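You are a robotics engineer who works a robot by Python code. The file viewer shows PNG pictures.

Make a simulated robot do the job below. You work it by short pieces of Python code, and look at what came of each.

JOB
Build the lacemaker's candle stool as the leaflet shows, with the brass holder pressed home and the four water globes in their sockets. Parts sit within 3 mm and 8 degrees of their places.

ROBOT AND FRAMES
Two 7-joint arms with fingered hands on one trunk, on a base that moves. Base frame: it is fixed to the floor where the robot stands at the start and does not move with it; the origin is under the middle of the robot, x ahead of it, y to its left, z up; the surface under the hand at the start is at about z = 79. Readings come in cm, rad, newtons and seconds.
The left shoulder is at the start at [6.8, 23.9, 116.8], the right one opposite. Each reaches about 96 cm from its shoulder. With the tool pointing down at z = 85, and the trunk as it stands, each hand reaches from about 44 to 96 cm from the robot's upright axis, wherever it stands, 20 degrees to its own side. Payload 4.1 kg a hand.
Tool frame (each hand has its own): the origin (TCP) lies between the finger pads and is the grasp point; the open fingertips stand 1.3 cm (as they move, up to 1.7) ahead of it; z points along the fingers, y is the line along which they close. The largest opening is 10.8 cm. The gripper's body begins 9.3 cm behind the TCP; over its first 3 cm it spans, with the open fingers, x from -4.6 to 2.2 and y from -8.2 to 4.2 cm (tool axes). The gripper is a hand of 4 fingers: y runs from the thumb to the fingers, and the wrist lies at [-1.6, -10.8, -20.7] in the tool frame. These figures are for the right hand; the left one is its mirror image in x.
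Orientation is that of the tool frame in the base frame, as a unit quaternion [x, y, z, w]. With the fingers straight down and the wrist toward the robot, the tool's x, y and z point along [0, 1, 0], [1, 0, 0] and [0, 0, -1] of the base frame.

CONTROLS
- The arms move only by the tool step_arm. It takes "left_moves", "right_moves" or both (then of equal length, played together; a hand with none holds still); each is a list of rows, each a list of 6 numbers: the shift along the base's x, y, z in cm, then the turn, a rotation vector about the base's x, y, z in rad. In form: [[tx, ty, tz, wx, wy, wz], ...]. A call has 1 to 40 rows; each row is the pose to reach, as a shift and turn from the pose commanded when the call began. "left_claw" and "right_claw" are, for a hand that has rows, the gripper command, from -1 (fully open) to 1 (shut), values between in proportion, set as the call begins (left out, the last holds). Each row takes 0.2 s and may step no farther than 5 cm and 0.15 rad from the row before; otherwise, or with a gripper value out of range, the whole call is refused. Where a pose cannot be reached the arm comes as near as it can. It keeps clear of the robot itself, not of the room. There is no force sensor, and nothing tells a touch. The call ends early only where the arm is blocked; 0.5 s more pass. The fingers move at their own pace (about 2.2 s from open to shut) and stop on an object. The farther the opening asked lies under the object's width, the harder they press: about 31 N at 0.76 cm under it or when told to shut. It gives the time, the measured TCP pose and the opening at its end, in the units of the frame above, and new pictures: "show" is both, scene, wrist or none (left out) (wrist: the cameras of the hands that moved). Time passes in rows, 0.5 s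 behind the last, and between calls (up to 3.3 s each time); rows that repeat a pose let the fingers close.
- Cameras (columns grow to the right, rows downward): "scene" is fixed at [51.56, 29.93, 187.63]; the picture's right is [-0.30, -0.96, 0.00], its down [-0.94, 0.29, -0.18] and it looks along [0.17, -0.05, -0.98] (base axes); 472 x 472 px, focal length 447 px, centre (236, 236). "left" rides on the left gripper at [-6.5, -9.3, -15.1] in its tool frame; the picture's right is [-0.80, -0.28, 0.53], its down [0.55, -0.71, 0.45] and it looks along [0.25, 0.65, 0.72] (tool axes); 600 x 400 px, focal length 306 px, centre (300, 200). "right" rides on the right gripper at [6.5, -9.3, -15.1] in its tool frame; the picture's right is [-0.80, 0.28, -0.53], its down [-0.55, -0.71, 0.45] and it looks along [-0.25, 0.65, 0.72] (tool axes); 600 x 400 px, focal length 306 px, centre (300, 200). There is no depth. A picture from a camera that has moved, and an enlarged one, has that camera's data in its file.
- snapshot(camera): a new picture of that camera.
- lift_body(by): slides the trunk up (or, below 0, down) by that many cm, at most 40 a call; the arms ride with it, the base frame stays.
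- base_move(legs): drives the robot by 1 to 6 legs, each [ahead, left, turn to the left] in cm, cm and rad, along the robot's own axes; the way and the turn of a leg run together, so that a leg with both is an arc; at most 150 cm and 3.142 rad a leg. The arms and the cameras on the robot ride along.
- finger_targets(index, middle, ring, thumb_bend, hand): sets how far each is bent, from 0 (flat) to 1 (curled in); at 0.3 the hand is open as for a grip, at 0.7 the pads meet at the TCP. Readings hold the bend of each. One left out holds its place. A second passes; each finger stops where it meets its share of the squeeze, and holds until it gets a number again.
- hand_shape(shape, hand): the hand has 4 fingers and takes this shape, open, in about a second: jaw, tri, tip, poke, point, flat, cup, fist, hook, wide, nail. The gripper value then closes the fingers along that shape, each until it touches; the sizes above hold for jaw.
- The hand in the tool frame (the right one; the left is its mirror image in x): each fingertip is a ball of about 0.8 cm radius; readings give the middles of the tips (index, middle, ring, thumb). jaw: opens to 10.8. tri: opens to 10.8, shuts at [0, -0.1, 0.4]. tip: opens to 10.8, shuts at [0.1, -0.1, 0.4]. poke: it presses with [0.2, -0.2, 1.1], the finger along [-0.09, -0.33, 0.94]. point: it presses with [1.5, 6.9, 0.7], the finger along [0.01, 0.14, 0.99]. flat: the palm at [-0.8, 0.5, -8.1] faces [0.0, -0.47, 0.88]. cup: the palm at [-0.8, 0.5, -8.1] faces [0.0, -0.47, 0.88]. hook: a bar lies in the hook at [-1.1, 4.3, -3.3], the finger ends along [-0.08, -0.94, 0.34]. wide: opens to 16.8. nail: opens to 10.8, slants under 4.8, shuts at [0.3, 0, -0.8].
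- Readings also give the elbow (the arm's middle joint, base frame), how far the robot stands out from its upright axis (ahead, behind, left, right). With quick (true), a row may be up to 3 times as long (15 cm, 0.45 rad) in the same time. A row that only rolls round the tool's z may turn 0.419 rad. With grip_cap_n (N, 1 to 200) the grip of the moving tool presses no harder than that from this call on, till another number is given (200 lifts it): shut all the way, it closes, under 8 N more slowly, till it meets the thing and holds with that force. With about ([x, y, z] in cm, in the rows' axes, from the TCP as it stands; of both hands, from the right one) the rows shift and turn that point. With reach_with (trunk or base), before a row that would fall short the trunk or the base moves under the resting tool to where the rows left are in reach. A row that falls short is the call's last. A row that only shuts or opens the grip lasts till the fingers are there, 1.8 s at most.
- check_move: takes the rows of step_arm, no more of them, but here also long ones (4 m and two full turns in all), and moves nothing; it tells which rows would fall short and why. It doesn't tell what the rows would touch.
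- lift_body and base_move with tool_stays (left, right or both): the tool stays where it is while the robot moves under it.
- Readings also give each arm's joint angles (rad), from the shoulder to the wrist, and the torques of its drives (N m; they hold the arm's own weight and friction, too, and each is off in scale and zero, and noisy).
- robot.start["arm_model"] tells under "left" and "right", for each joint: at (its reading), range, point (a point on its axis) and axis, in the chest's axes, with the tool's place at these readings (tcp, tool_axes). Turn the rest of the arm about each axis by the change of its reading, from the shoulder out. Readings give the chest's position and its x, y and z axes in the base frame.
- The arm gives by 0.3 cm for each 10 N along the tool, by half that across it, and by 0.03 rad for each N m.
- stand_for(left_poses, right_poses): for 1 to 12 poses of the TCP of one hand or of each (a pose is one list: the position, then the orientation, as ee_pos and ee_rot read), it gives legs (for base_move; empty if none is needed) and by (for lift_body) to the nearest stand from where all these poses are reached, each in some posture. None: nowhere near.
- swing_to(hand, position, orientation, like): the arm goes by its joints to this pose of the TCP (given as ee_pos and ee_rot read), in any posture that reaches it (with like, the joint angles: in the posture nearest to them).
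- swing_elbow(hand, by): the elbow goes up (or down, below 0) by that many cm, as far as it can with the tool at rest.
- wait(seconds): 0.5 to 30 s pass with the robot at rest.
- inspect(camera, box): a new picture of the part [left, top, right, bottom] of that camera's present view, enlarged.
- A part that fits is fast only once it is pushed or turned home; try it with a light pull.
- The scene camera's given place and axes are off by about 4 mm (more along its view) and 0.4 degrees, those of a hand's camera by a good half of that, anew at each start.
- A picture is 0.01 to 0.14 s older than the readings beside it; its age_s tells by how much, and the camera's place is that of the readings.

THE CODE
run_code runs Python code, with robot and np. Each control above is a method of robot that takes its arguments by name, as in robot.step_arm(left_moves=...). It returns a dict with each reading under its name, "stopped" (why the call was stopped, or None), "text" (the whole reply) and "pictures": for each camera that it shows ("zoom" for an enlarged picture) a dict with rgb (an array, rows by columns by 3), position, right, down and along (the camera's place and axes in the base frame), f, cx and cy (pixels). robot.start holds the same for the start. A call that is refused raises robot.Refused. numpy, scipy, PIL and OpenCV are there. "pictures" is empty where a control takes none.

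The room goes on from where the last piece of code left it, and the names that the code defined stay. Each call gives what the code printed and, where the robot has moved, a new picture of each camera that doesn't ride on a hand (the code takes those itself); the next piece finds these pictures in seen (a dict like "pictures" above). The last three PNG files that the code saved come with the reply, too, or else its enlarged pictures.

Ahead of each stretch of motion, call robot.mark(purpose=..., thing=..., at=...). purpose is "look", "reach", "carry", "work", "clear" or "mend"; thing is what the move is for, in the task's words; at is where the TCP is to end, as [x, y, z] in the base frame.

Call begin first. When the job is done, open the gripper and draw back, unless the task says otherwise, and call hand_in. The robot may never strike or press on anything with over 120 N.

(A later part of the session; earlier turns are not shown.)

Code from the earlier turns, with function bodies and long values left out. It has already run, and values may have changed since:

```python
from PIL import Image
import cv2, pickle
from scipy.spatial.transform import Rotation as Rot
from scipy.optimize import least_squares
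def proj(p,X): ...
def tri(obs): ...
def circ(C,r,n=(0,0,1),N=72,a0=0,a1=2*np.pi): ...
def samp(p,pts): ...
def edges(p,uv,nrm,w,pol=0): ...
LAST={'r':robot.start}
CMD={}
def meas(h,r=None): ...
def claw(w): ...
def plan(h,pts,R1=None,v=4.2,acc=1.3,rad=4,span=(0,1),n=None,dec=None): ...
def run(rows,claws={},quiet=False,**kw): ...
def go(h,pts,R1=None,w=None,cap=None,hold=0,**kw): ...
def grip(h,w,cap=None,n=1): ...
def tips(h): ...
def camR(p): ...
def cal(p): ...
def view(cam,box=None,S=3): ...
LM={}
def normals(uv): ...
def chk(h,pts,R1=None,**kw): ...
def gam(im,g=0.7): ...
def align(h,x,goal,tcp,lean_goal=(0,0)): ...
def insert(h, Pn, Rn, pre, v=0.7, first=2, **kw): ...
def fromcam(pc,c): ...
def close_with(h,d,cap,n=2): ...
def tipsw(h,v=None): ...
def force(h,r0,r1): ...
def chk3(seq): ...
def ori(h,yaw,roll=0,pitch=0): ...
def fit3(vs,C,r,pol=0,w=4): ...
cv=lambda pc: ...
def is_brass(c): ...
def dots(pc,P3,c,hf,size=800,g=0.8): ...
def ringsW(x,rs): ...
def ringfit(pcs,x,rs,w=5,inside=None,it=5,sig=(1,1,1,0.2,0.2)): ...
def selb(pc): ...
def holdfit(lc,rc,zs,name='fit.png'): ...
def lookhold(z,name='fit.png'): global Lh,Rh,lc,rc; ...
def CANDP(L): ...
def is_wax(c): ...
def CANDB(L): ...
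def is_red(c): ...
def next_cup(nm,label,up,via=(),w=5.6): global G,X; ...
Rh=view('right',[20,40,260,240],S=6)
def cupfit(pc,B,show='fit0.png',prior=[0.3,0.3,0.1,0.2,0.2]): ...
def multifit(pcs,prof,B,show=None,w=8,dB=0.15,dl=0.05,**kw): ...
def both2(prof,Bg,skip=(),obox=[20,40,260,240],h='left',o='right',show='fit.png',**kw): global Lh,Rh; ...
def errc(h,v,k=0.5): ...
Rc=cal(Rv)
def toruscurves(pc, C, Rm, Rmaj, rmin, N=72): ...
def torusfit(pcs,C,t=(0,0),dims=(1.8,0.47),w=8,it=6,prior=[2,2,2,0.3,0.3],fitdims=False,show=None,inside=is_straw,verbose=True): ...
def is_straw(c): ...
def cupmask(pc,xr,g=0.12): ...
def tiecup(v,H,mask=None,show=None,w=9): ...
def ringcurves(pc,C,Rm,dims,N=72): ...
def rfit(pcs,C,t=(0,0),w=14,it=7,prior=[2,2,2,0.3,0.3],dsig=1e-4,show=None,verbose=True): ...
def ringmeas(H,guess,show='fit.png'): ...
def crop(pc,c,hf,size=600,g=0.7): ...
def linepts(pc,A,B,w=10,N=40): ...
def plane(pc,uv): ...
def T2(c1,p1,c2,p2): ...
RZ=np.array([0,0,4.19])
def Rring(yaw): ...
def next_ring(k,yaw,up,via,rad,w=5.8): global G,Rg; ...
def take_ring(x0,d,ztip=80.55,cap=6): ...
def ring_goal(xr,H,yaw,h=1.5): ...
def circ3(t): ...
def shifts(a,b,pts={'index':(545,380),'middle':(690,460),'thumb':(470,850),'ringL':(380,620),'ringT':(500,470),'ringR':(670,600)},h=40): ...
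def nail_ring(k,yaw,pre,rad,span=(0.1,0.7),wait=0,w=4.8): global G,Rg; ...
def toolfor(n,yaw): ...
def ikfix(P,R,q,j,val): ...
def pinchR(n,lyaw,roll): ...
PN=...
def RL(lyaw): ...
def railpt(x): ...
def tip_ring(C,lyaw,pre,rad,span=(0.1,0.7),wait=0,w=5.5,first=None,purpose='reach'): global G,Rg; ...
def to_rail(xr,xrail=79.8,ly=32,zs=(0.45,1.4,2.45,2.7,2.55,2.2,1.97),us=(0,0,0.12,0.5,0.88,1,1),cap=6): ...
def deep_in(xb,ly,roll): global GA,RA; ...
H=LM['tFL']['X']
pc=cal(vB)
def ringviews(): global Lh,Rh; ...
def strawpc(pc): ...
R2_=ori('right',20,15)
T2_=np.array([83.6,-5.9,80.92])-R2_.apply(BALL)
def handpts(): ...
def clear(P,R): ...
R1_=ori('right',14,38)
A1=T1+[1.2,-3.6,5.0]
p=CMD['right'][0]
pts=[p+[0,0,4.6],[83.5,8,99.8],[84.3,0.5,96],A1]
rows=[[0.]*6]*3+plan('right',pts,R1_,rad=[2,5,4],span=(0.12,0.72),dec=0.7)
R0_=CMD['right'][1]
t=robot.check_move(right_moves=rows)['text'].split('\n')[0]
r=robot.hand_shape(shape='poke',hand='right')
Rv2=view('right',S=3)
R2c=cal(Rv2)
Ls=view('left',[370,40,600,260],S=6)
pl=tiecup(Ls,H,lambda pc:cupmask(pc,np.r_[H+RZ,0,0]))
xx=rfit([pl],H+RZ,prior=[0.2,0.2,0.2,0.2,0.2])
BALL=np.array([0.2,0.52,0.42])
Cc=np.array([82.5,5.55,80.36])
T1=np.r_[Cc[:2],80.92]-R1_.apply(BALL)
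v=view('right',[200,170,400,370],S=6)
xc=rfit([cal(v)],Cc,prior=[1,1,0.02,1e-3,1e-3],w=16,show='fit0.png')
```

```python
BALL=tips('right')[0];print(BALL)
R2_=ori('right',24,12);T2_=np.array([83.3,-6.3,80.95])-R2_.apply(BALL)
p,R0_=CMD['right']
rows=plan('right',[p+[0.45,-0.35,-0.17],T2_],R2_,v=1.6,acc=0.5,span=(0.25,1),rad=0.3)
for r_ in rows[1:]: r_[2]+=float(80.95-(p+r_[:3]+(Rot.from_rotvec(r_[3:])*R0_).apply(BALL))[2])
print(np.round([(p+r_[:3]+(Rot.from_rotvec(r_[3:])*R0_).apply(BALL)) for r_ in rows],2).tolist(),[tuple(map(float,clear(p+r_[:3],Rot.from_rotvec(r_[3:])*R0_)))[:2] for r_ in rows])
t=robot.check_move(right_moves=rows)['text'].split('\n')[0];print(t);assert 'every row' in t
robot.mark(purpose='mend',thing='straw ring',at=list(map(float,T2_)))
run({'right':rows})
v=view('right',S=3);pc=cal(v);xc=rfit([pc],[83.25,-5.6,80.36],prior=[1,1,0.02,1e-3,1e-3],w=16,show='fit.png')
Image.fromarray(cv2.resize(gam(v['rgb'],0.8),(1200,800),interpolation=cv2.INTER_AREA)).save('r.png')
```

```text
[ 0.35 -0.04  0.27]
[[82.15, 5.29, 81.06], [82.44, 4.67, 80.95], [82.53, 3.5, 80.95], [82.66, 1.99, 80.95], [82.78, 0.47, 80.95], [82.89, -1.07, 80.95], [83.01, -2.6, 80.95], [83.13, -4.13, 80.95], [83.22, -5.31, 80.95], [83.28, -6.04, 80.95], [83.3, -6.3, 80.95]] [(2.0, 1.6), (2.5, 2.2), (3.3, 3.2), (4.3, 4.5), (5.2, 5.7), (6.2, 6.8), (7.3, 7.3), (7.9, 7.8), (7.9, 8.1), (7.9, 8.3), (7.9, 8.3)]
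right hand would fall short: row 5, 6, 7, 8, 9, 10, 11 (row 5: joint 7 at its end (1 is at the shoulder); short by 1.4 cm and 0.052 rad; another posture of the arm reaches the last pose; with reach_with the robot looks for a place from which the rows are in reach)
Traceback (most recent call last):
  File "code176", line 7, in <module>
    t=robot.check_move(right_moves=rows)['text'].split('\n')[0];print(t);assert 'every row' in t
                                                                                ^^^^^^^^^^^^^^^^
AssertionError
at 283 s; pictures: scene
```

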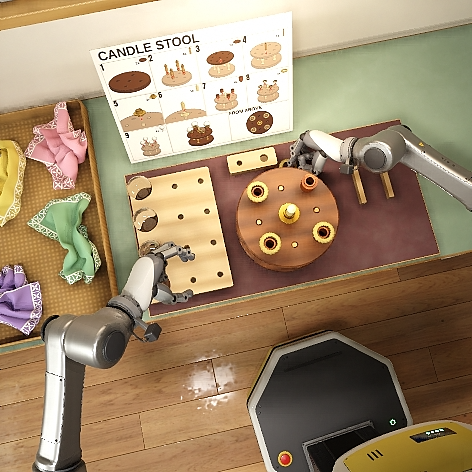

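```python
R2_=ori('right',12,6);T2_=np.array([83.3,-6.3,80.95])-R2_.apply(BALL)
p,R0_=CMD['right']
rows=plan('right',[p+[0.45,-0.35,-0.17],T2_],R2_,v=1.5,acc=0.5,span=(0.05,1),rad=0.3)
for r_ in rows[1:]: r_[2]+=float(80.95-(p+r_[:3]+(Rot.from_rotvec(r_[3:])*R0_).apply(BALL))[2])
cl_=[tuple(map(float,clear(p+r_[:3],Rot.from_rotvec(r_[3:])*R0_)))[:2] for r_ in rows];print(cl_)
t=robot.check_move(right_moves=rows)['text'].split('\n')[0];print(t);assert 'every row' in t and np.min(cl_)>1.2
robot.mark(purpose='mend',thing='straw ring',at=list(map(float,T2_)))
run({'right':rows})
v=view('right',S=3);pc=cal(v);xc=rfit([pc],[83.25,-5.6,80.36],prior=[1,1,0.02,1e-3,1e-3],w=16,show='fit.png')
Image.fromarray(cv2.resize(gam(v['rgb'],0.8),(1200,800),interpolation=cv2.INTER_AREA)).save('r.png')
```

```text
[(2.0, 1.6), (2.3, 2.1), (2.9, 2.9), (3.6, 3.9), (4.3, 4.0), (5.1, 4.1), (5.9, 4.2), (5.7, 4.5), (5.6, 4.8), (5.4, 4.9), (5.4, 5.0)]
every row is in reach
t=285.3 right pos [83.38 -6.67 81.15] err [-0.04 -0.01 -0.03] rot err [ 0.002  0.005 -0.002] gap 0.0 elbow [ 50. -35. 110.] stopped None
C [83.38 -5.68 80.36] lean [0. 0.] dims [1.8  0.46 0.38 0.33] n 80 med 1.12 sd [0.01 0.01 0.02 0.06 0.06]
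at 285 s; pictures: scene, fit.png, r.png
```

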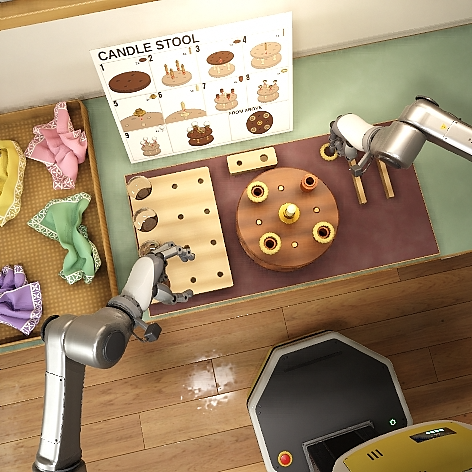

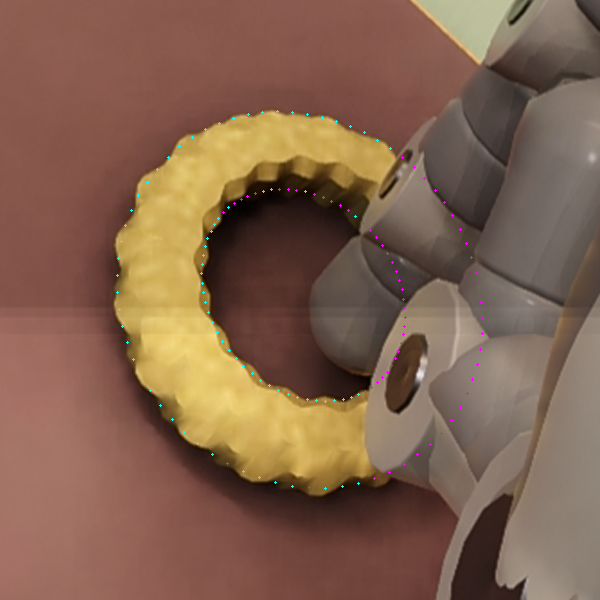

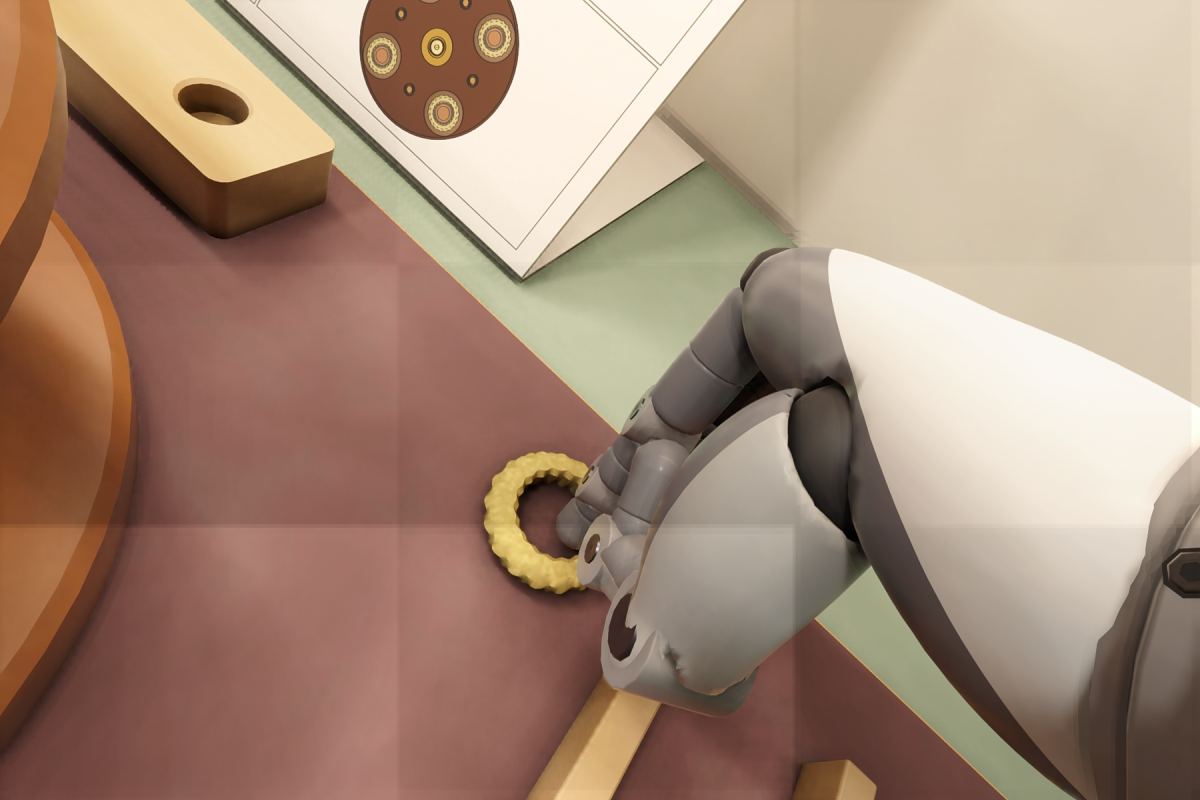

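```python
Cc=np.r_[xc[:2],80.36];Rg=Rring(16);G=Cc+Rg.apply([0.17,-0.03,0]);G[2]=81.7
robot.mark(purpose='reach',thing='straw ring',at=list(map(float,G)))
p=CMD['right'][0]
go('right',[p+[0,0.35,1.6],[G[0],G[1],84.6]],Rg,rad=1.0,span=(0.3,1),n=5)
r=robot.hand_shape(shape='tri',hand='right');LAST['r']=r;print(r['stopped'],r['right_finger_gap'])
rows=[[0.]*6]*3+plan('right',[G],n=5)
run({'right':rows},{'right':claw(5.4)},grip_cap_n=12)
v=view('right',[120,120,420,400],S=4);pc=cal(v)
x0=rfit([pc],Cc,prior=[1,1,0.03,1e-3,1e-3],w=16,show='fit0.png')[:5]
print(tips('right').tolist(),tipsw('right')[[0,1,3]]);d=x0[:3]+Rg.apply([0.15,-0.03,0])-meas('right')[0];print(d)
```

```text
t=286.8 right pos [83.11 -5.57 84.7 ] err [-0.19 -0.04  0.1 ] rot err [ 0.     0.    -0.003] gap 0.0 elbow [ 51. -35. 112.] stopped None
None 10.33
t=290.9 right pos [83.25 -5.52 81.73] err [-0.05  0.01  0.03] rot err [ 0.001  0.004 -0.005] gap 5.39 elbow [ 51. -34. 111.] stopped None
C [83.39 -5.66 80.36] lean [ 0. -0.] dims [1.8  0.46 0.38 0.33] n 91 med 1.75 sd [0.02 0.01 0.03 0.06 0.06]
[[0.86, 3.6, 0.4], [-1.01, 3.53, 0.38], [-2.73, -0.87, -6.04], [-0.28, -3.51, 0.28]] [[86.489 -3.716 81.389]
 [86.927 -5.536 81.404]
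 [79.951 -6.737 81.393]]
[ 0.07  -0.002 -1.366]
at 291 s; pictures: scene, fit0.png
```

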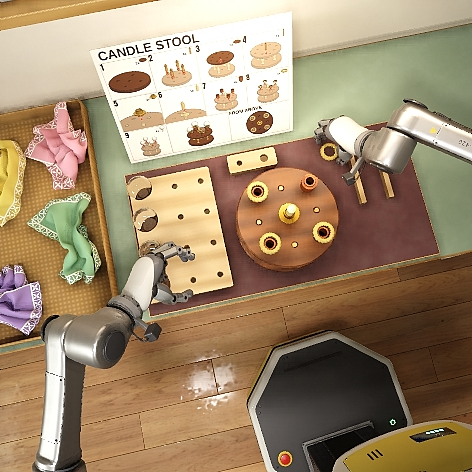

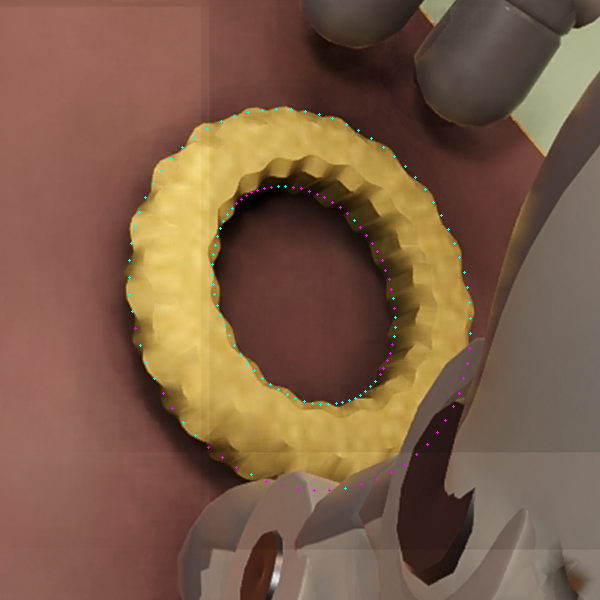

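```python
r0=LAST['r'];p=CMD['right'][0]
r1=go('right',[[p[0]+d[0],p[1]+d[1],81.05]],n=2);print(force('right',r0,r1),tipsw('right')[[0,1,3],2])
r2=grip('right',0,6,n=1);print(force('right',r0,r2),tips('right').tolist(),circ3(tips('right')[[0,1,3]]),tipsw('right')[[0,1,3],2])
vA=view('right',[200,170,400,370],S=6);pc=cal(vA);P_,R_=meas('right');c3=circ3(tips('right')[[0,1,3]])
xr=rfit([pc],P_+R_.apply([-0.15,c3[1],0.85]),prior=[1,1,0.03,0.01,0.01],w=24,it=9,show='fit0.png')[:5]
print(R_.inv().apply(xr[:3]-P_))
```

```text
t=291.5 right pos [83.29 -5.6  81.31] err [-0.08 -0.07  0.26] rot err [ 0.001  0.004 -0.005] gap 5.38 elbow [ 51. -34. 111.] stopped None
[ 0.733  0.2   -2.088] [80.969 80.984 80.973]
t=293.0 right pos [83.29 -5.62 81.28] err [-0.08 -0.09  0.23] rot err [ 0.001  0.007 -0.008] gap 3.34 elbow [ 51. -34. 111.] stopped None
[ 2.468 -0.203 -4.894] [[0.86, 2.04, 0.46], [-0.88, 2.23, 0.39], [-2.72, -0.69, -6.15], [-0.15, -3.05, 0.29]] [-0.28 -0.38  2.68] [80.849 80.917 80.949]
C [83.01 -5.55 80.43] lean [ 1.  -0.4] dims [1.8  0.46 0.38 0.33] n 73 med 2.46 sd [0.02 0.01 0.03 0.38 0.41]
[ 0.14  -0.263  0.849]
at 293 s; pictures: scene, fit0.png
```

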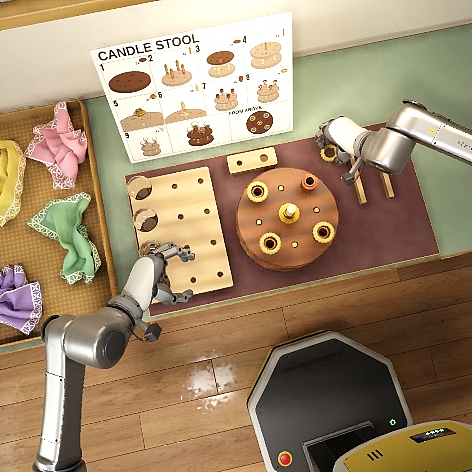

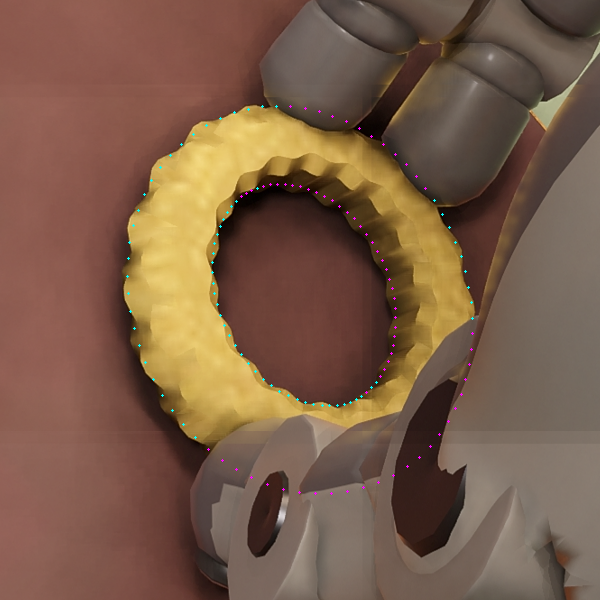

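```python
c=np.array([0.08,-0.28,0.87]);p,R0_=CMD['right'];goal=railpt(79.8)+[0,0.03,0];Pn=goal-R0_.apply(c)+[0.06,0.06,0];dd=Pn-p
robot.mark(purpose='carry',thing='straw ring',at=list(map(float,Pn)))
zs=(0.5,1.4,2.35,2.7,2.6,2.25,2.0);us=(0,0.03,0.18,0.55,0.9,1,1)
run({'right':[[float(dd[0]*u_),float(dd[1]*u_),float(z_+81.17-p[2]),0,0,0] for z_,u_ in zip(zs,us)]});print(tips('right').tolist(),circ3(tips('right')[[0,1,3]]))
vB=view('right',[150,150,410,390],S=5);pc=cal(vB);P_,R_=meas('right')
xr=rfit([pc],P_+R_.apply(c),prior=[1,1,0.1,0.05,0.05],w=18,it=8,show='fit0.png')[:5];print('in hand',R_.inv().apply(xr[:3]-P_),'off rail',xr[1]-railpt(xr[0])[1])
Image.fromarray(gam(vB['rgb'],0.8)).save('v.png')
```

```text
t=294.9 right pos [80.06 -9.99 83.3 ] err [-0.07 -0.04  0.13] rot err [ 0.002  0.003 -0.004] gap 3.08 elbow [ 48. -39. 112.] stopped None
[[1.01, 2.16, 0.46], [-0.94, 2.02, 0.35], [-2.68, -0.58, -6.85], [-0.21, -3.0, 0.3]] [ 0.21 -0.38  2.66]
C [ 79.71 -10.01  82.59] lean [-6.4  2.7] dims [1.8  0.46 0.38 0.33] n 82 med 1.51 sd [0.04 0.01 0.06 0.6  0.76]
in hand [ 0.069 -0.353  0.705] off rail 0.01013663162688161
at 295 s; pictures: scene, fit0.png, v.png
```

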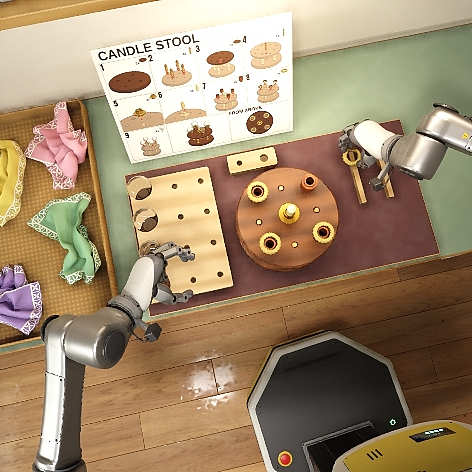

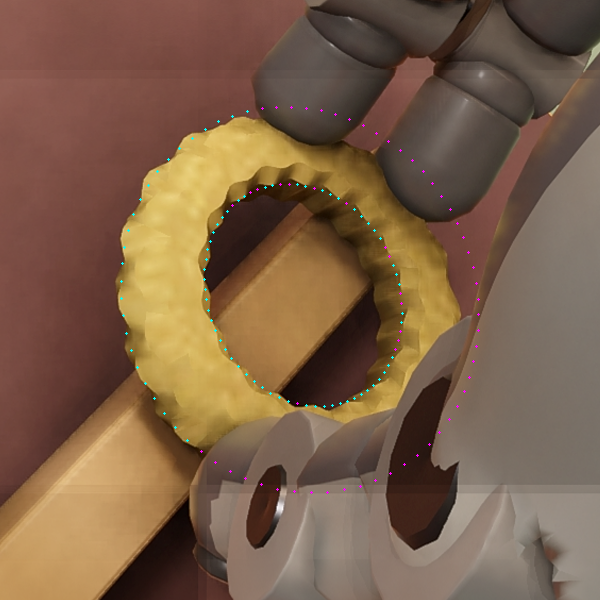

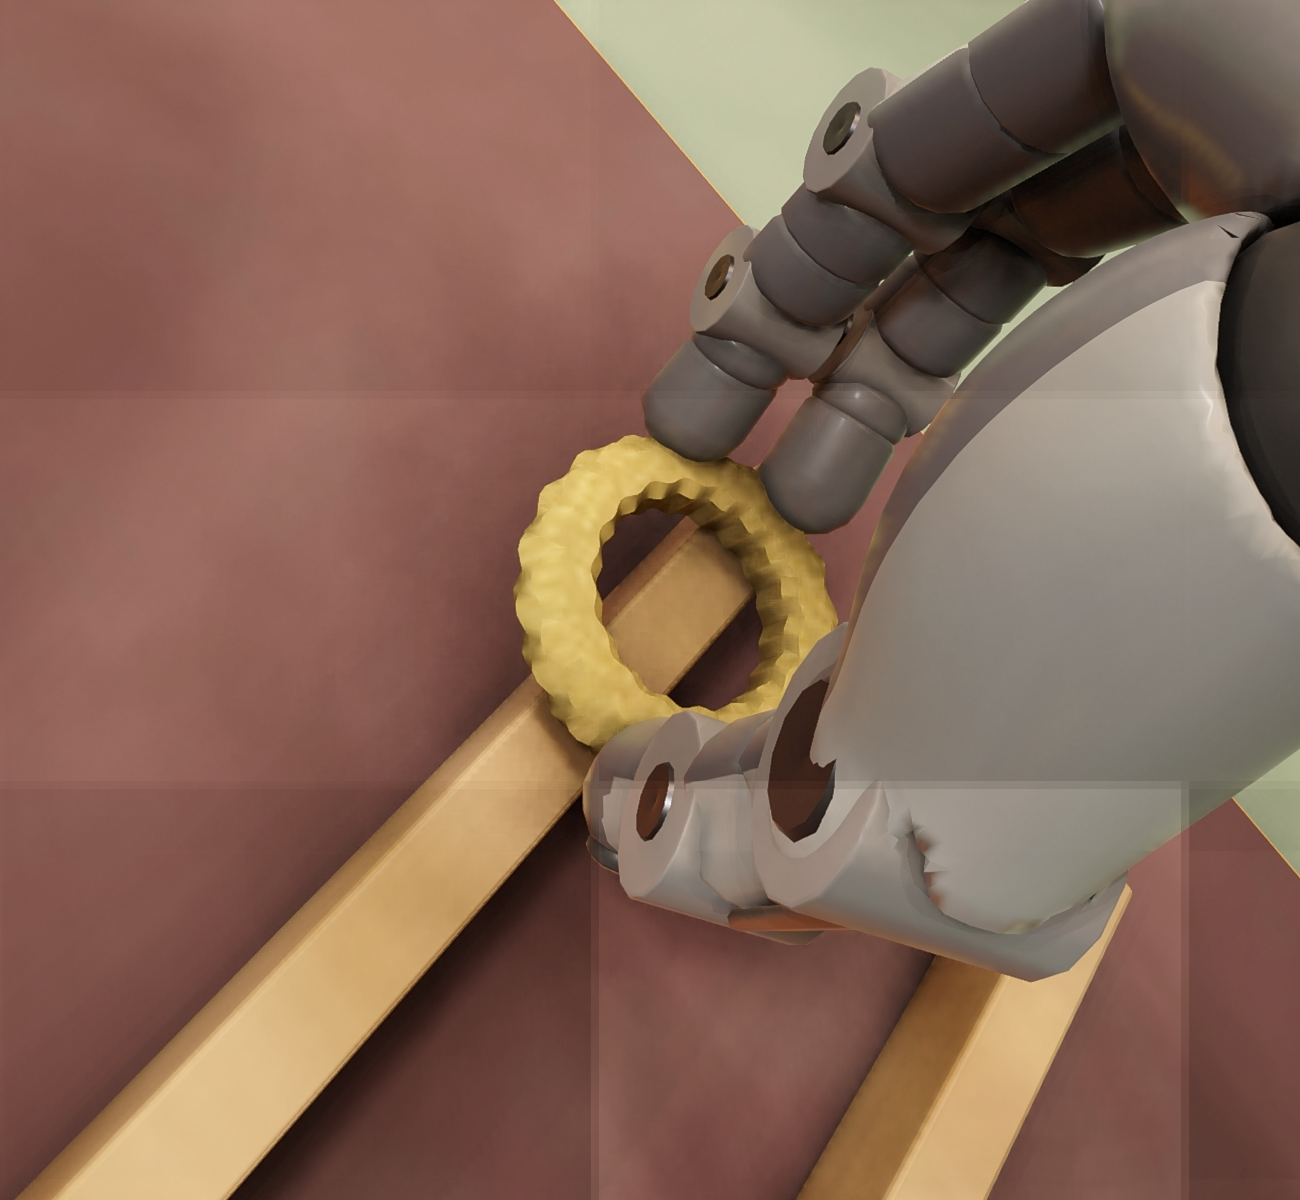

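```python
Cr=railpt(79.75);RA=RL(32);GA=Cr-RA.apply([-0.125,0.0,0.375])-[0,0,0.08]
robot.mark(purpose='reach',thing='straw ring',at=list(map(float,GA)))
p=CMD['right'][0]
rows=[[0,0,0.05,0,0,0],[0,0,0.12,0,0,0],[0,0,0.2,0,0,0]];CMD['right']=(p+[0,0,0.2],CMD['right'][1]);rr=plan('right',[[GA[0],GA[1],85.1]],RA,n=4,span=(0.2,1));CMD['right']=(p,CMD['right'][1])
rows+=[[a[0],a[1],a[2]+0.2]+a[3:] for a in rr]
t=robot.check_move(right_moves=rows)['text'].split('\n')[0];print(t);assert 'every row' in t
run({'right':rows},{'right':claw(5.6)})
r=robot.hand_shape(shape='tip',hand='right');LAST['r']=r;print(r['stopped'],r['right_finger_gap'])
v=view('right',[150,150,410,390],S=5);S2=cal(view('scene',[325,110,405,190],S=6))
xb=rfit([cal(v),S2],Cr,prior=[1,1,0.05,0.05,0.05],w=18,it=8,show='fit.png')[:5];print('off rail',xb[1]-railpt(xb[0])[1])
```

```text
every row is in reach
t=297.7 right pos [79.72 -9.95 85.04] err [ 0.03 -0.03 -0.06] rot err [ 0.002 -0.004  0.001] gap 5.53 elbow [ 48. -40. 112.] stopped None
None 10.1
C [79.82 -9.85 82.54] lean [1.6 0.4] dims [1.8  0.46 0.38 0.33] n 249 med 1.02 sd [0.01 0.01 0.02 0.39 0.53]
off rail 0.18632234518638136
at 307 s; pictures: scene, fit.png
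```

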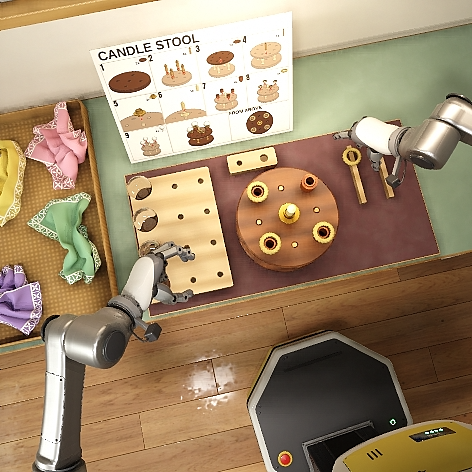

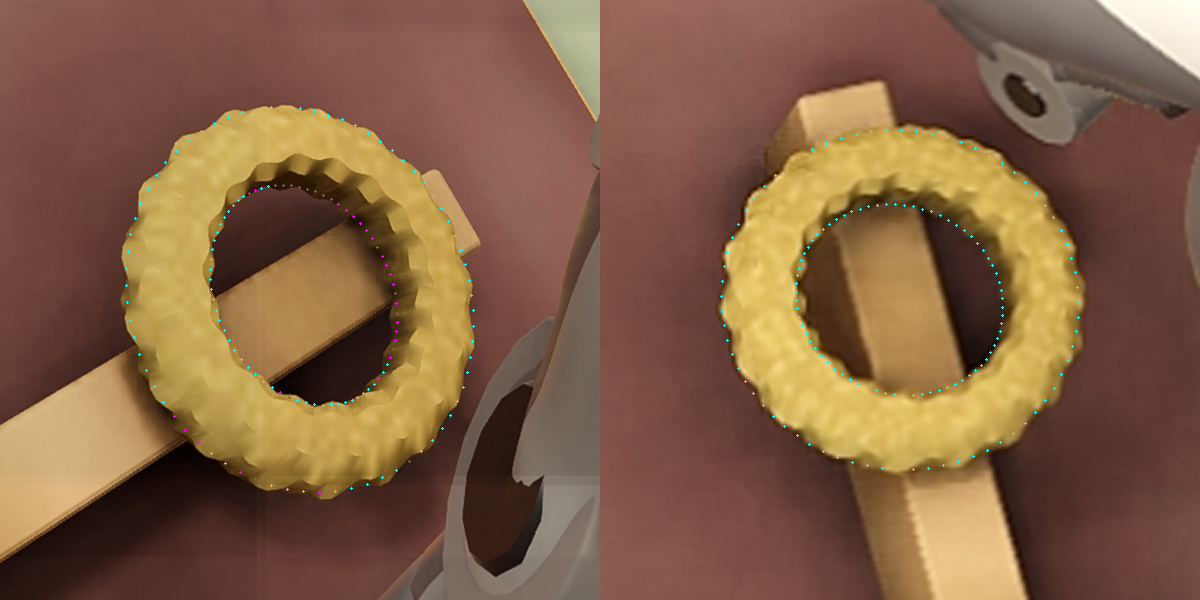

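```python
Cr=np.array([79.82,-9.9,82.42]);GA=Cr-RA.apply([-0.125,0.0,0.375])-[0,0,0.1]
go('right',[GA],RA,w=5.5,n=7)
S2=cal(view('scene',[325,110,405,190],S=6));v=view('right',[200,170,400,370],S=6)
xb=rfit([cal(v),S2],Cr,prior=[1,1,0.1,0.02,0.02],w=16,it=7,show='fit.png')[:5]
x1=rfit([cal(v)],Cr,prior=[1,1,0.01,0.002,0.002],w=16,it=7)[:5]
P_,R_=meas('right');cl=P_+R_.apply([[0.05,2.95,0.45],[-0.3,-2.95,0.3]]);print(cl[:,2]-xb[2],cl.mean(0)-xb[:3],cl.mean(0)-x1[:3],tips('right')[[0,3]].tolist())
print('rail corners',[np.round(proj(cal(v),[82.95,-9.75,81.83])),np.round(proj(cal(v),[82.83,-10.88,81.83]))]);Image.fromarray(gam(v['rgb'],0.8)).save('v.png')
```

```text
t=311.3 right pos [79.7  -9.76 82.66] err [-0.06  0.03 -0.04] rot err [ 0.003 -0.002 -0.002] gap 5.37 elbow [ 47. -39. 111.] stopped None
C [79.76 -9.79 82.66] lean [-0.7  2.5] dims [1.8  0.46 0.38 0.33] n 199 med 1.25 sd [0.02 0.01 0.03 0.53 0.5 ]
C [79.88 -9.78 82.42] lean [0. 0.] dims [1.8  0.46 0.38 0.33] n 68 med 2.46 sd [0.01 0.01 0.01 0.11 0.11]
[-0.441 -0.312] [ 0.002 -0.075 -0.377] [-0.119 -0.092 -0.134] [[0.02, 3.3, 0.42], [-0.24, -3.5, 0.25]]
rail corners [array([715., 457.]), array([764., 542.])]
at 311 s; pictures: scene, fit.png, v.png
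```

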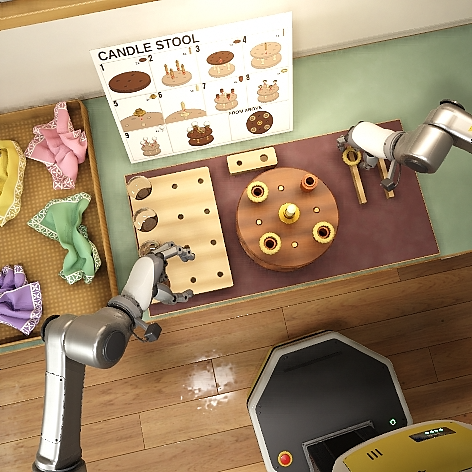

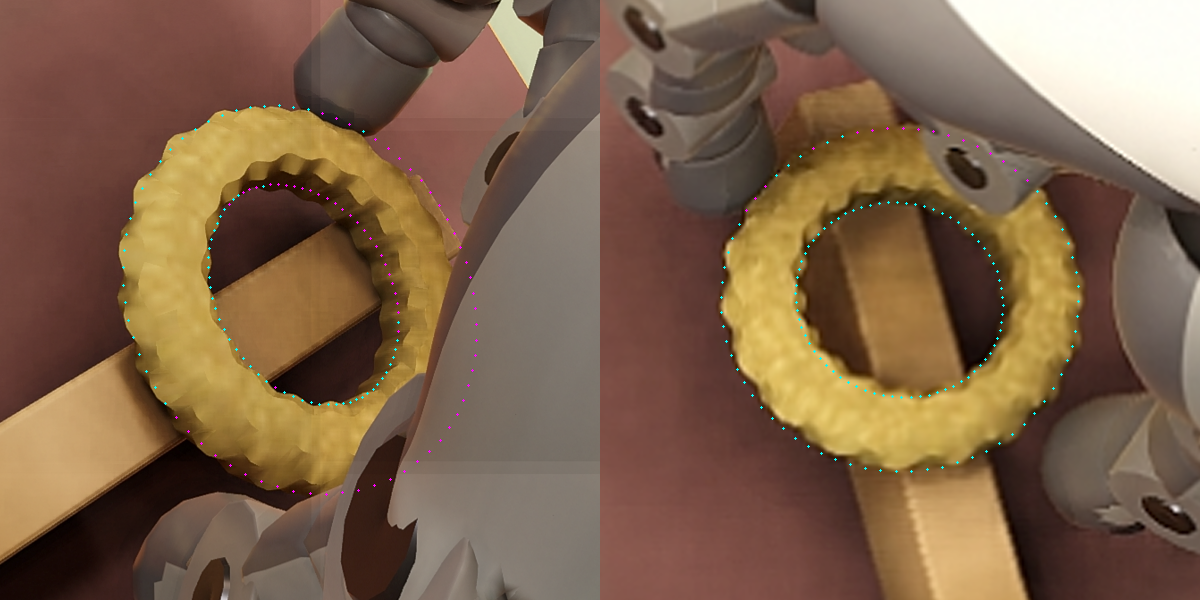

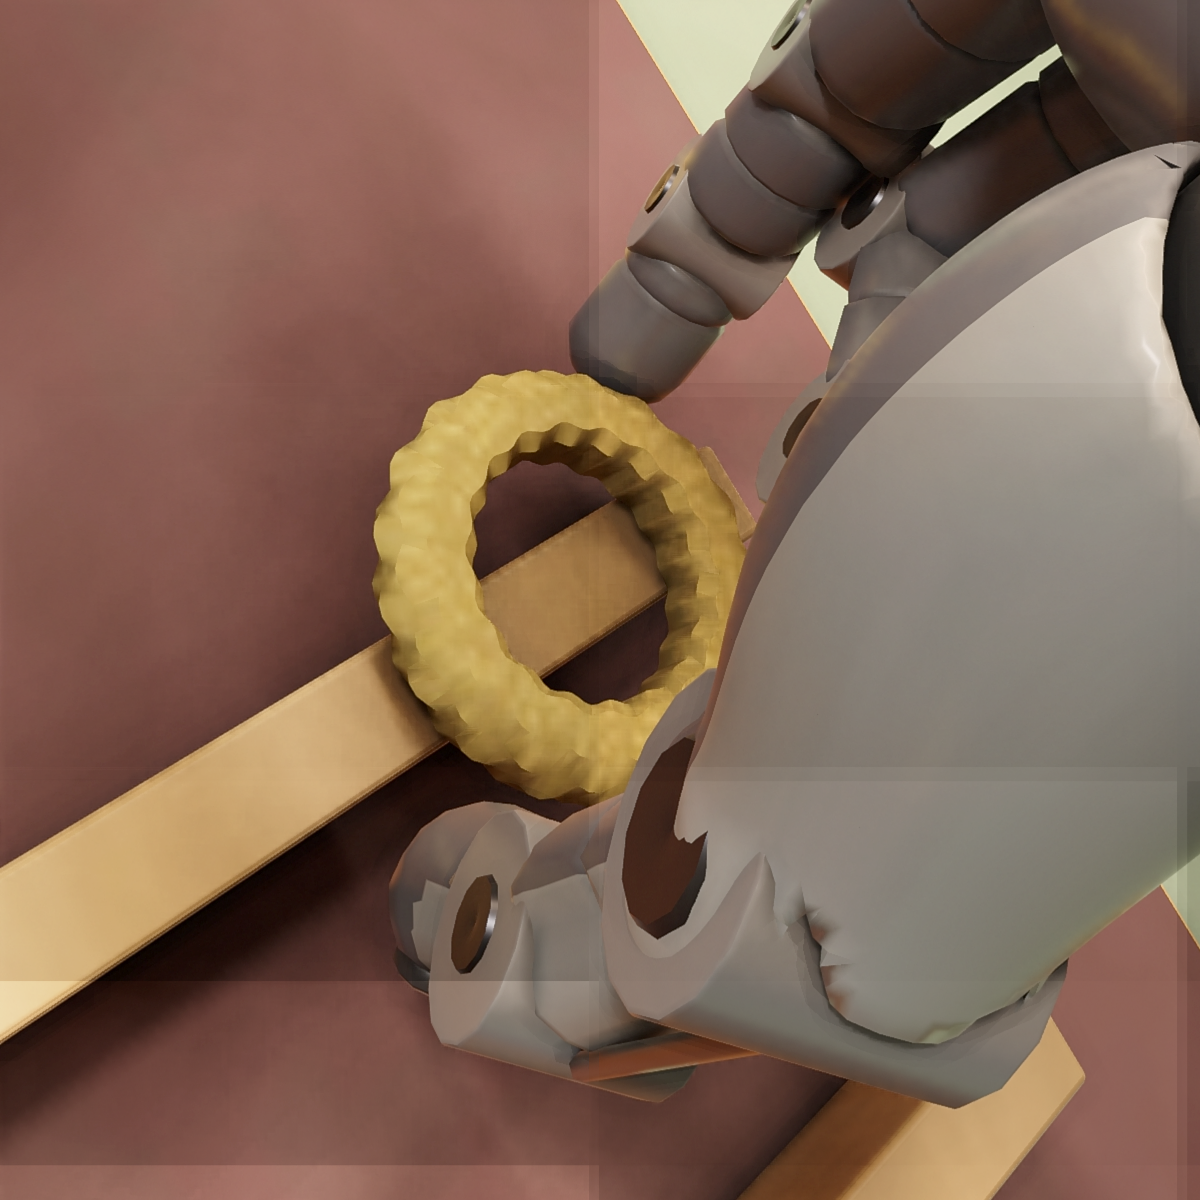

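```python
close_with('right',[0.08,0.06,0.0],5,n=1)
vA=view('right',[200,170,400,370],S=6)
H=LM['tFR']['X']
robot.mark(purpose='carry',thing='straw ring',at=list(map(float,H+[0,0,4.6])))
go('right',[CMD['right'][0]+[0,0.2,2.6]],n=5);print(tips('right')[[0,3]].tolist())
vB=view('right',[200,170,400,370],S=6);print(shifts(vA,vB,PN))
pc=cal(vB);P_,R_=meas('right')
xr=rfit([pc],P_+R_.apply([-0.15,-0.3,0.25]),prior=[0.3,0.3,0.1,0.04,0.04],w=18,it=8,show='fit0.png')[:5];print(R_.inv().apply(xr[:3]-P_));cR=camR(pc).T@(xr[:3]-pc['position'])
Image.fromarray(np.hstack([gam(vA['rgb'][250:950,300:900],0.8),gam(vB['rgb'][250:950,300:900],0.8)])).save('v.png')
```

```text
t=313.6 right pos [79.81 -9.77 82.75] err [-0.03 -0.04  0.05] rot err [ 0.003 -0.002 -0.002] gap 3.68 elbow [ 47. -39. 111.] stopped None
[[0.11, 2.57, 0.54], [-0.97, -0.26, -6.1], [-2.62, -0.62, -6.93], [-0.24, -2.95, 0.3]]
t=314.9 right pos [79.7  -9.58 85.49] err [-0.14 -0.05  0.19] rot err [ 0.005  0.004 -0.003] gap 3.67 elbow [ 48. -39. 113.] stopped None
[[0.11, 2.57, 0.54], [-0.24, -2.95, 0.3]]
{'indexj': (0, 0, 0.87), 'index': (0, 0, 0.98), 'thumbj': (0, -1, 0.97), 'ringL': (-3, 1, 0.95), 'ringT': (-1, -1, 0.97), 'ringR': (7, -3, 0.82), 'ringB': (-1, 0, 0.97)}
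C [79.68 -9.82 85.17] lean [ 2.8 -2.3] dims [1.8  0.46 0.38 0.33] n 78 med 2.02 sd [0.04 0.01 0.05 0.43 0.51]
[-0.201 -0.132  0.32 ]
at 315 s; pictures: scene, fit0.png, v.png
```

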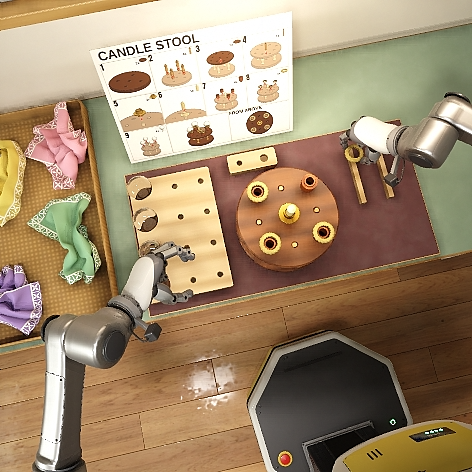

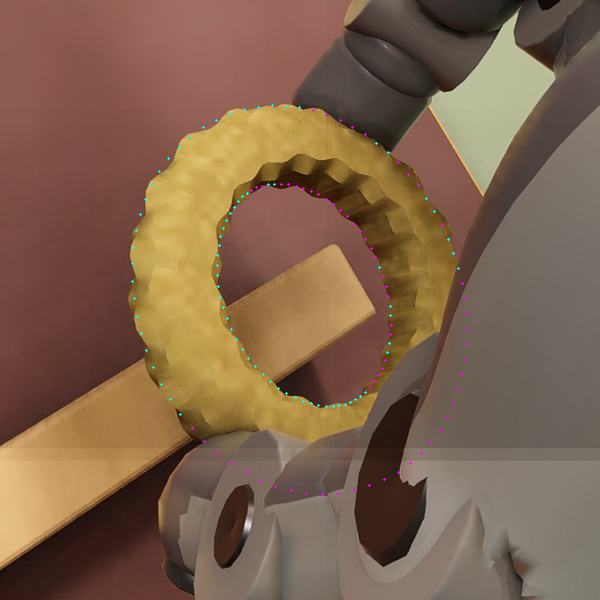

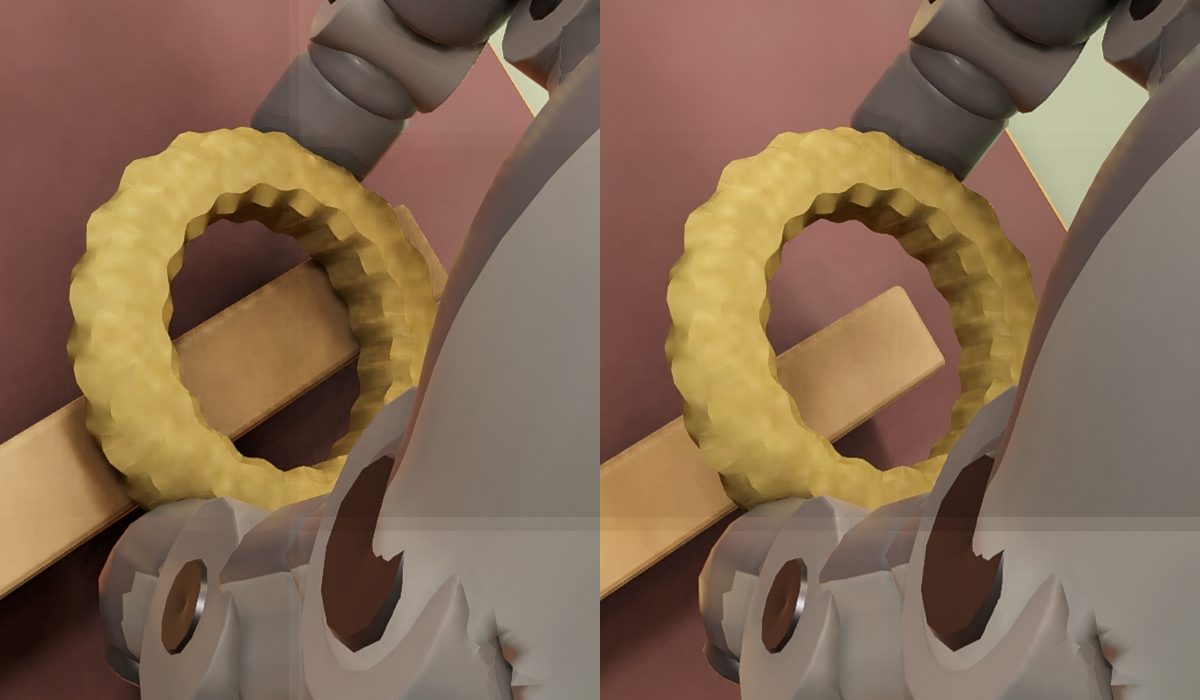

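```python
xr0=xr.copy();xr0[3:5]*=0.4
Pn,Rn=align('right',xr0,H+RZ+[0,0,1.5],meas('right')[0]);Pn=Pn+[-0.07,0,0.1];print(Pn)
pts=[[79,-7.5,98.2],[Pn[0]+0.2,Pn[1]-0.4,98.3],Pn];kw=dict(rad=[7,1.6],span=(0.2,0.9),acc=0.8)
t=chk('right',pts,Rn,**kw);print(t);assert 'every row' in t
go('right',pts,Rn,**kw);print(tips('right')[[0,3]].tolist())
ringviews()
xr=ringmeas(H,np.r_[fromcam(cal(Rh),cR),0,0])
```

```text
[74.214  5.486 96.378]
every row is in reach
t=317.7 right pos [74.2   5.62 96.36] err [-0.01  0.13 -0.02] rot err [0.003 0.002 0.003] gap 3.67 elbow [ 53. -32. 119.] stopped None
[[0.11, 2.57, 0.54], [-0.24, -2.95, 0.3]]
tie left [ 0.16 -0.19 -0.  ]
tie right [ 0.09 -0.   -0.  ]
C [74.11  5.34 96.18] lean [-0.7 -2.6] dims [1.8  0.46 0.38 0.33] n 157 med 2.00 sd [0.01 0.01 0.01 0.27 0.29]
offset [-0.01  0.15  1.53]
at 318 s; pictures: scene, fit.png
```

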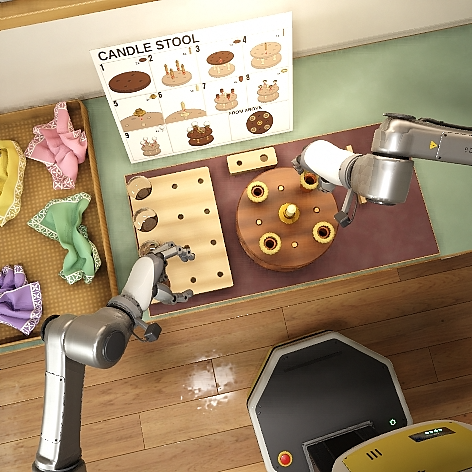

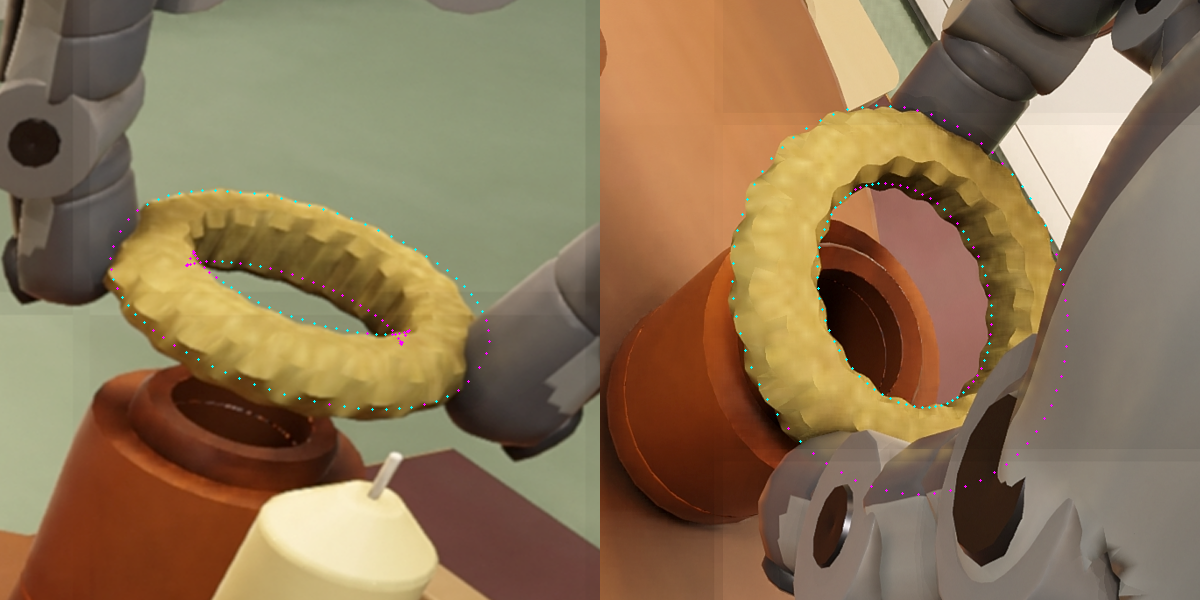

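```python
xr=np.r_[H+RZ+[0.03,0.09,1.48],np.radians([-0.7,-1.2])]
Pn,Rn=align('right',xr,H+RZ+[0,0,-0.03],meas('right')[0])
r0=LAST['r']
r1=insert('right',Pn,Rn,1.0,v=0.34,first=1);print(force('right',r0,r1),tips('right')[[0,3]].tolist())
ringviews();xr=ringmeas(H,np.r_[H+RZ,0,0])
```

```text
t=318.7 right pos [74.02  5.48 94.78] err [-0.17  0.08 -0.08] rot err [-0.     0.004 -0.005] gap 3.67 elbow [ 53. -31. 119.] stopped None
[-3.118 -2.554  3.13 ] [[0.11, 2.57, 0.54], [-0.24, -2.95, 0.3]]
tie left [ 0.16 -0.21 -0.  ]
tie right [ 0.11 -0.05 -0.  ]
C [74.13  5.21 94.73] lean [ 0.6 -0.8] dims [1.8  0.46 0.38 0.33] n 187 med 1.99 sd [0.01 0.01 0.01 0.25 0.28]
offset [0.   0.01 0.07]
at 319 s; pictures: scene, fit.png
```

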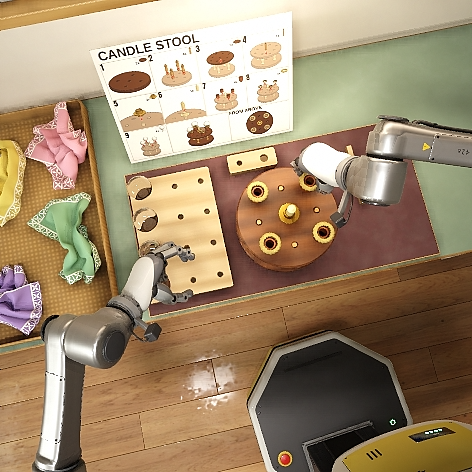

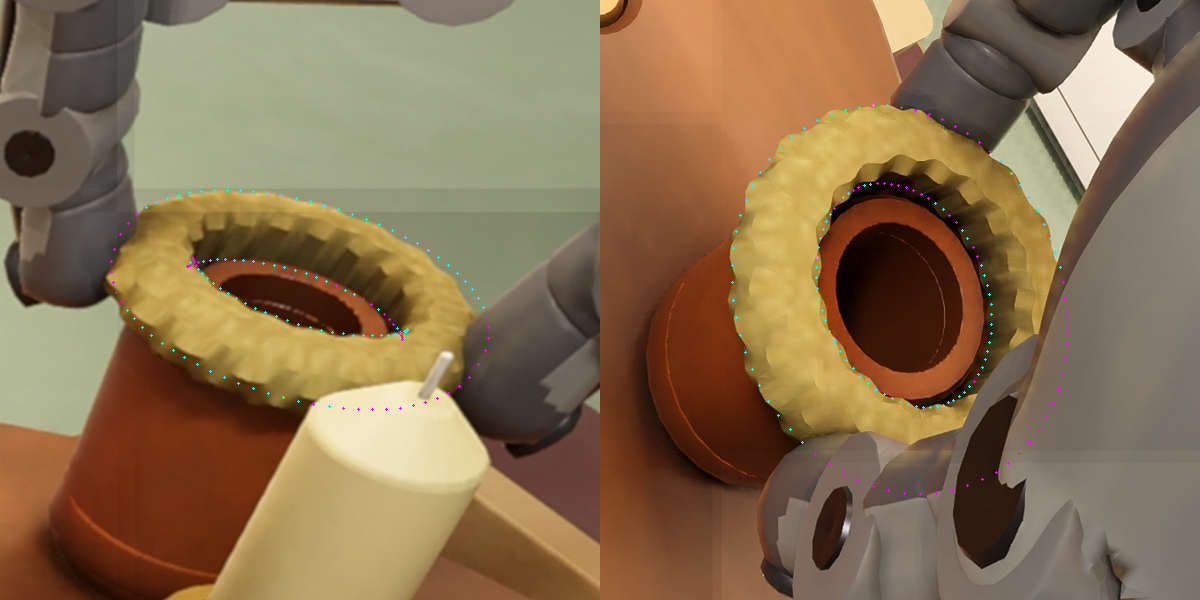

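```python
Sg=view('scene',[95,150,215,320],S=6);Sgc=cal(Sg)
G0={'g1':[63.1,44.05,86.3],'g2':[70.9,43.35,86.3],'g3':[78.7,42.65,86.3],'g4':[86.45,41.9,86.3]}
def sfit(pcs,C,r=2.87,w=8,it=6,prior=(1,1,1,0.3),show=None,gmin=6,verbose=True):
    x=np.r_[np.array(C,float),r];x0=x.copy()
    def cur(pc,x,N=90):
        d=x[:3]-pc['position'];D=np.linalg.norm(d);d/=D;return proj(pc,circ(x[:3]-d*x[3]**2/D,x[3]*np.sqrt(1-(x[3]/D)**2),d,N=N))
    for i in range(it):
        data=[]
        for pc in pcs:
            uv=cur(pc,x);nr=normals(uv);nr*=np.sign(((uv-uv.mean(0))*nr).sum(1))[:,None];H_,W_=pc['rgb'].shape[:2];samp(pc,np.zeros((1,2)))
            e,G=edges(pc,uv,nr,max(w*0.65**i,2.0));ok=(uv[:,0]>4)&(uv[:,1]>4)&(uv[:,0]<W_-4)&(uv[:,1]<H_-4)
            if 'mask' in pc: ok&=pc['mask'](uv)
            data.append((pc,nr,e,np.clip((G-gmin*0.4)/gmin,0,1)*ok))
        def f(x): return np.concatenate([Wt*((cur(pc,x)-e)*nr).sum(1) for pc,nr,e,Wt in data])
        def g(x):
            r_=f(x);s=max(2.0*0.6**i,0.6);return np.r_[np.sign(r_)*s*np.sqrt(np.log1p((r_/s)**2)),(x-x0)/np.array(prior)]
        res=least_squares(g,x);x=res.x
    r_=f(x);Wall=np.concatenate([d_[3] for d_ in data])
    if verbose: print('sphere',np.round(x,2),'n',int((Wall>0.5).sum()),'inl',int(((Wall>0.5)&(np.abs(r_)<1)).sum()))
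    if show:
        tiles=[]
        for pc,nr,e,Wt in data:
            uv=cur(pc,x);c=(uv.min(0)+uv.max(0))/2;hf=(uv.max(0)-uv.min(0)).max()/2*1.7;sc=300/hf;im=crop(pc,c,hf,g=0.9)
            for q,ww in zip((uv-c)*sc+299.5,Wt): cv2.circle(im,(int(round(q[0])),int(round(q[1]))),1,(0,255,255) if ww>0.5 else (255,0,255),-1)
            tiles.append(im)
        Image.fromarray(np.hstack(tiles)).save(show)
    return x
GL={}
for k in ('g4','g3'): GL[k]=sfit([Sgc,Rc],G0[k],show='fit.png' if k=='g4' else None)
for k in ('g2','g1'): GL[k]=sfit([Sgc],np.r_[G0[k][:2],GL['g3'][2]],r=GL['g3'][3],prior=(1,1,0.01,0.01))
Image.fromarray(Sg['rgb']).save('s.png')
LF=[tri([(S2_,*a),(R_,*b)]) for S2_,a,R_,b in []]
S0_=cal(view('scene',[80,10,310,180],S=3));Image.fromarray(S0_['rgb']).save('l.png')
```

```text
sphere [86.47 41.78 86.3   2.85] n 180 inl 139
sphere [78.7  42.51 86.35  2.87] n 180 inl 149
sphere [70.9  43.21 86.35  2.86] n 49 inl 40
sphere [62.98 43.94 86.35  2.87] n 27 inl 16
at 319 s; pictures: fit.png, s.png, l.png
```

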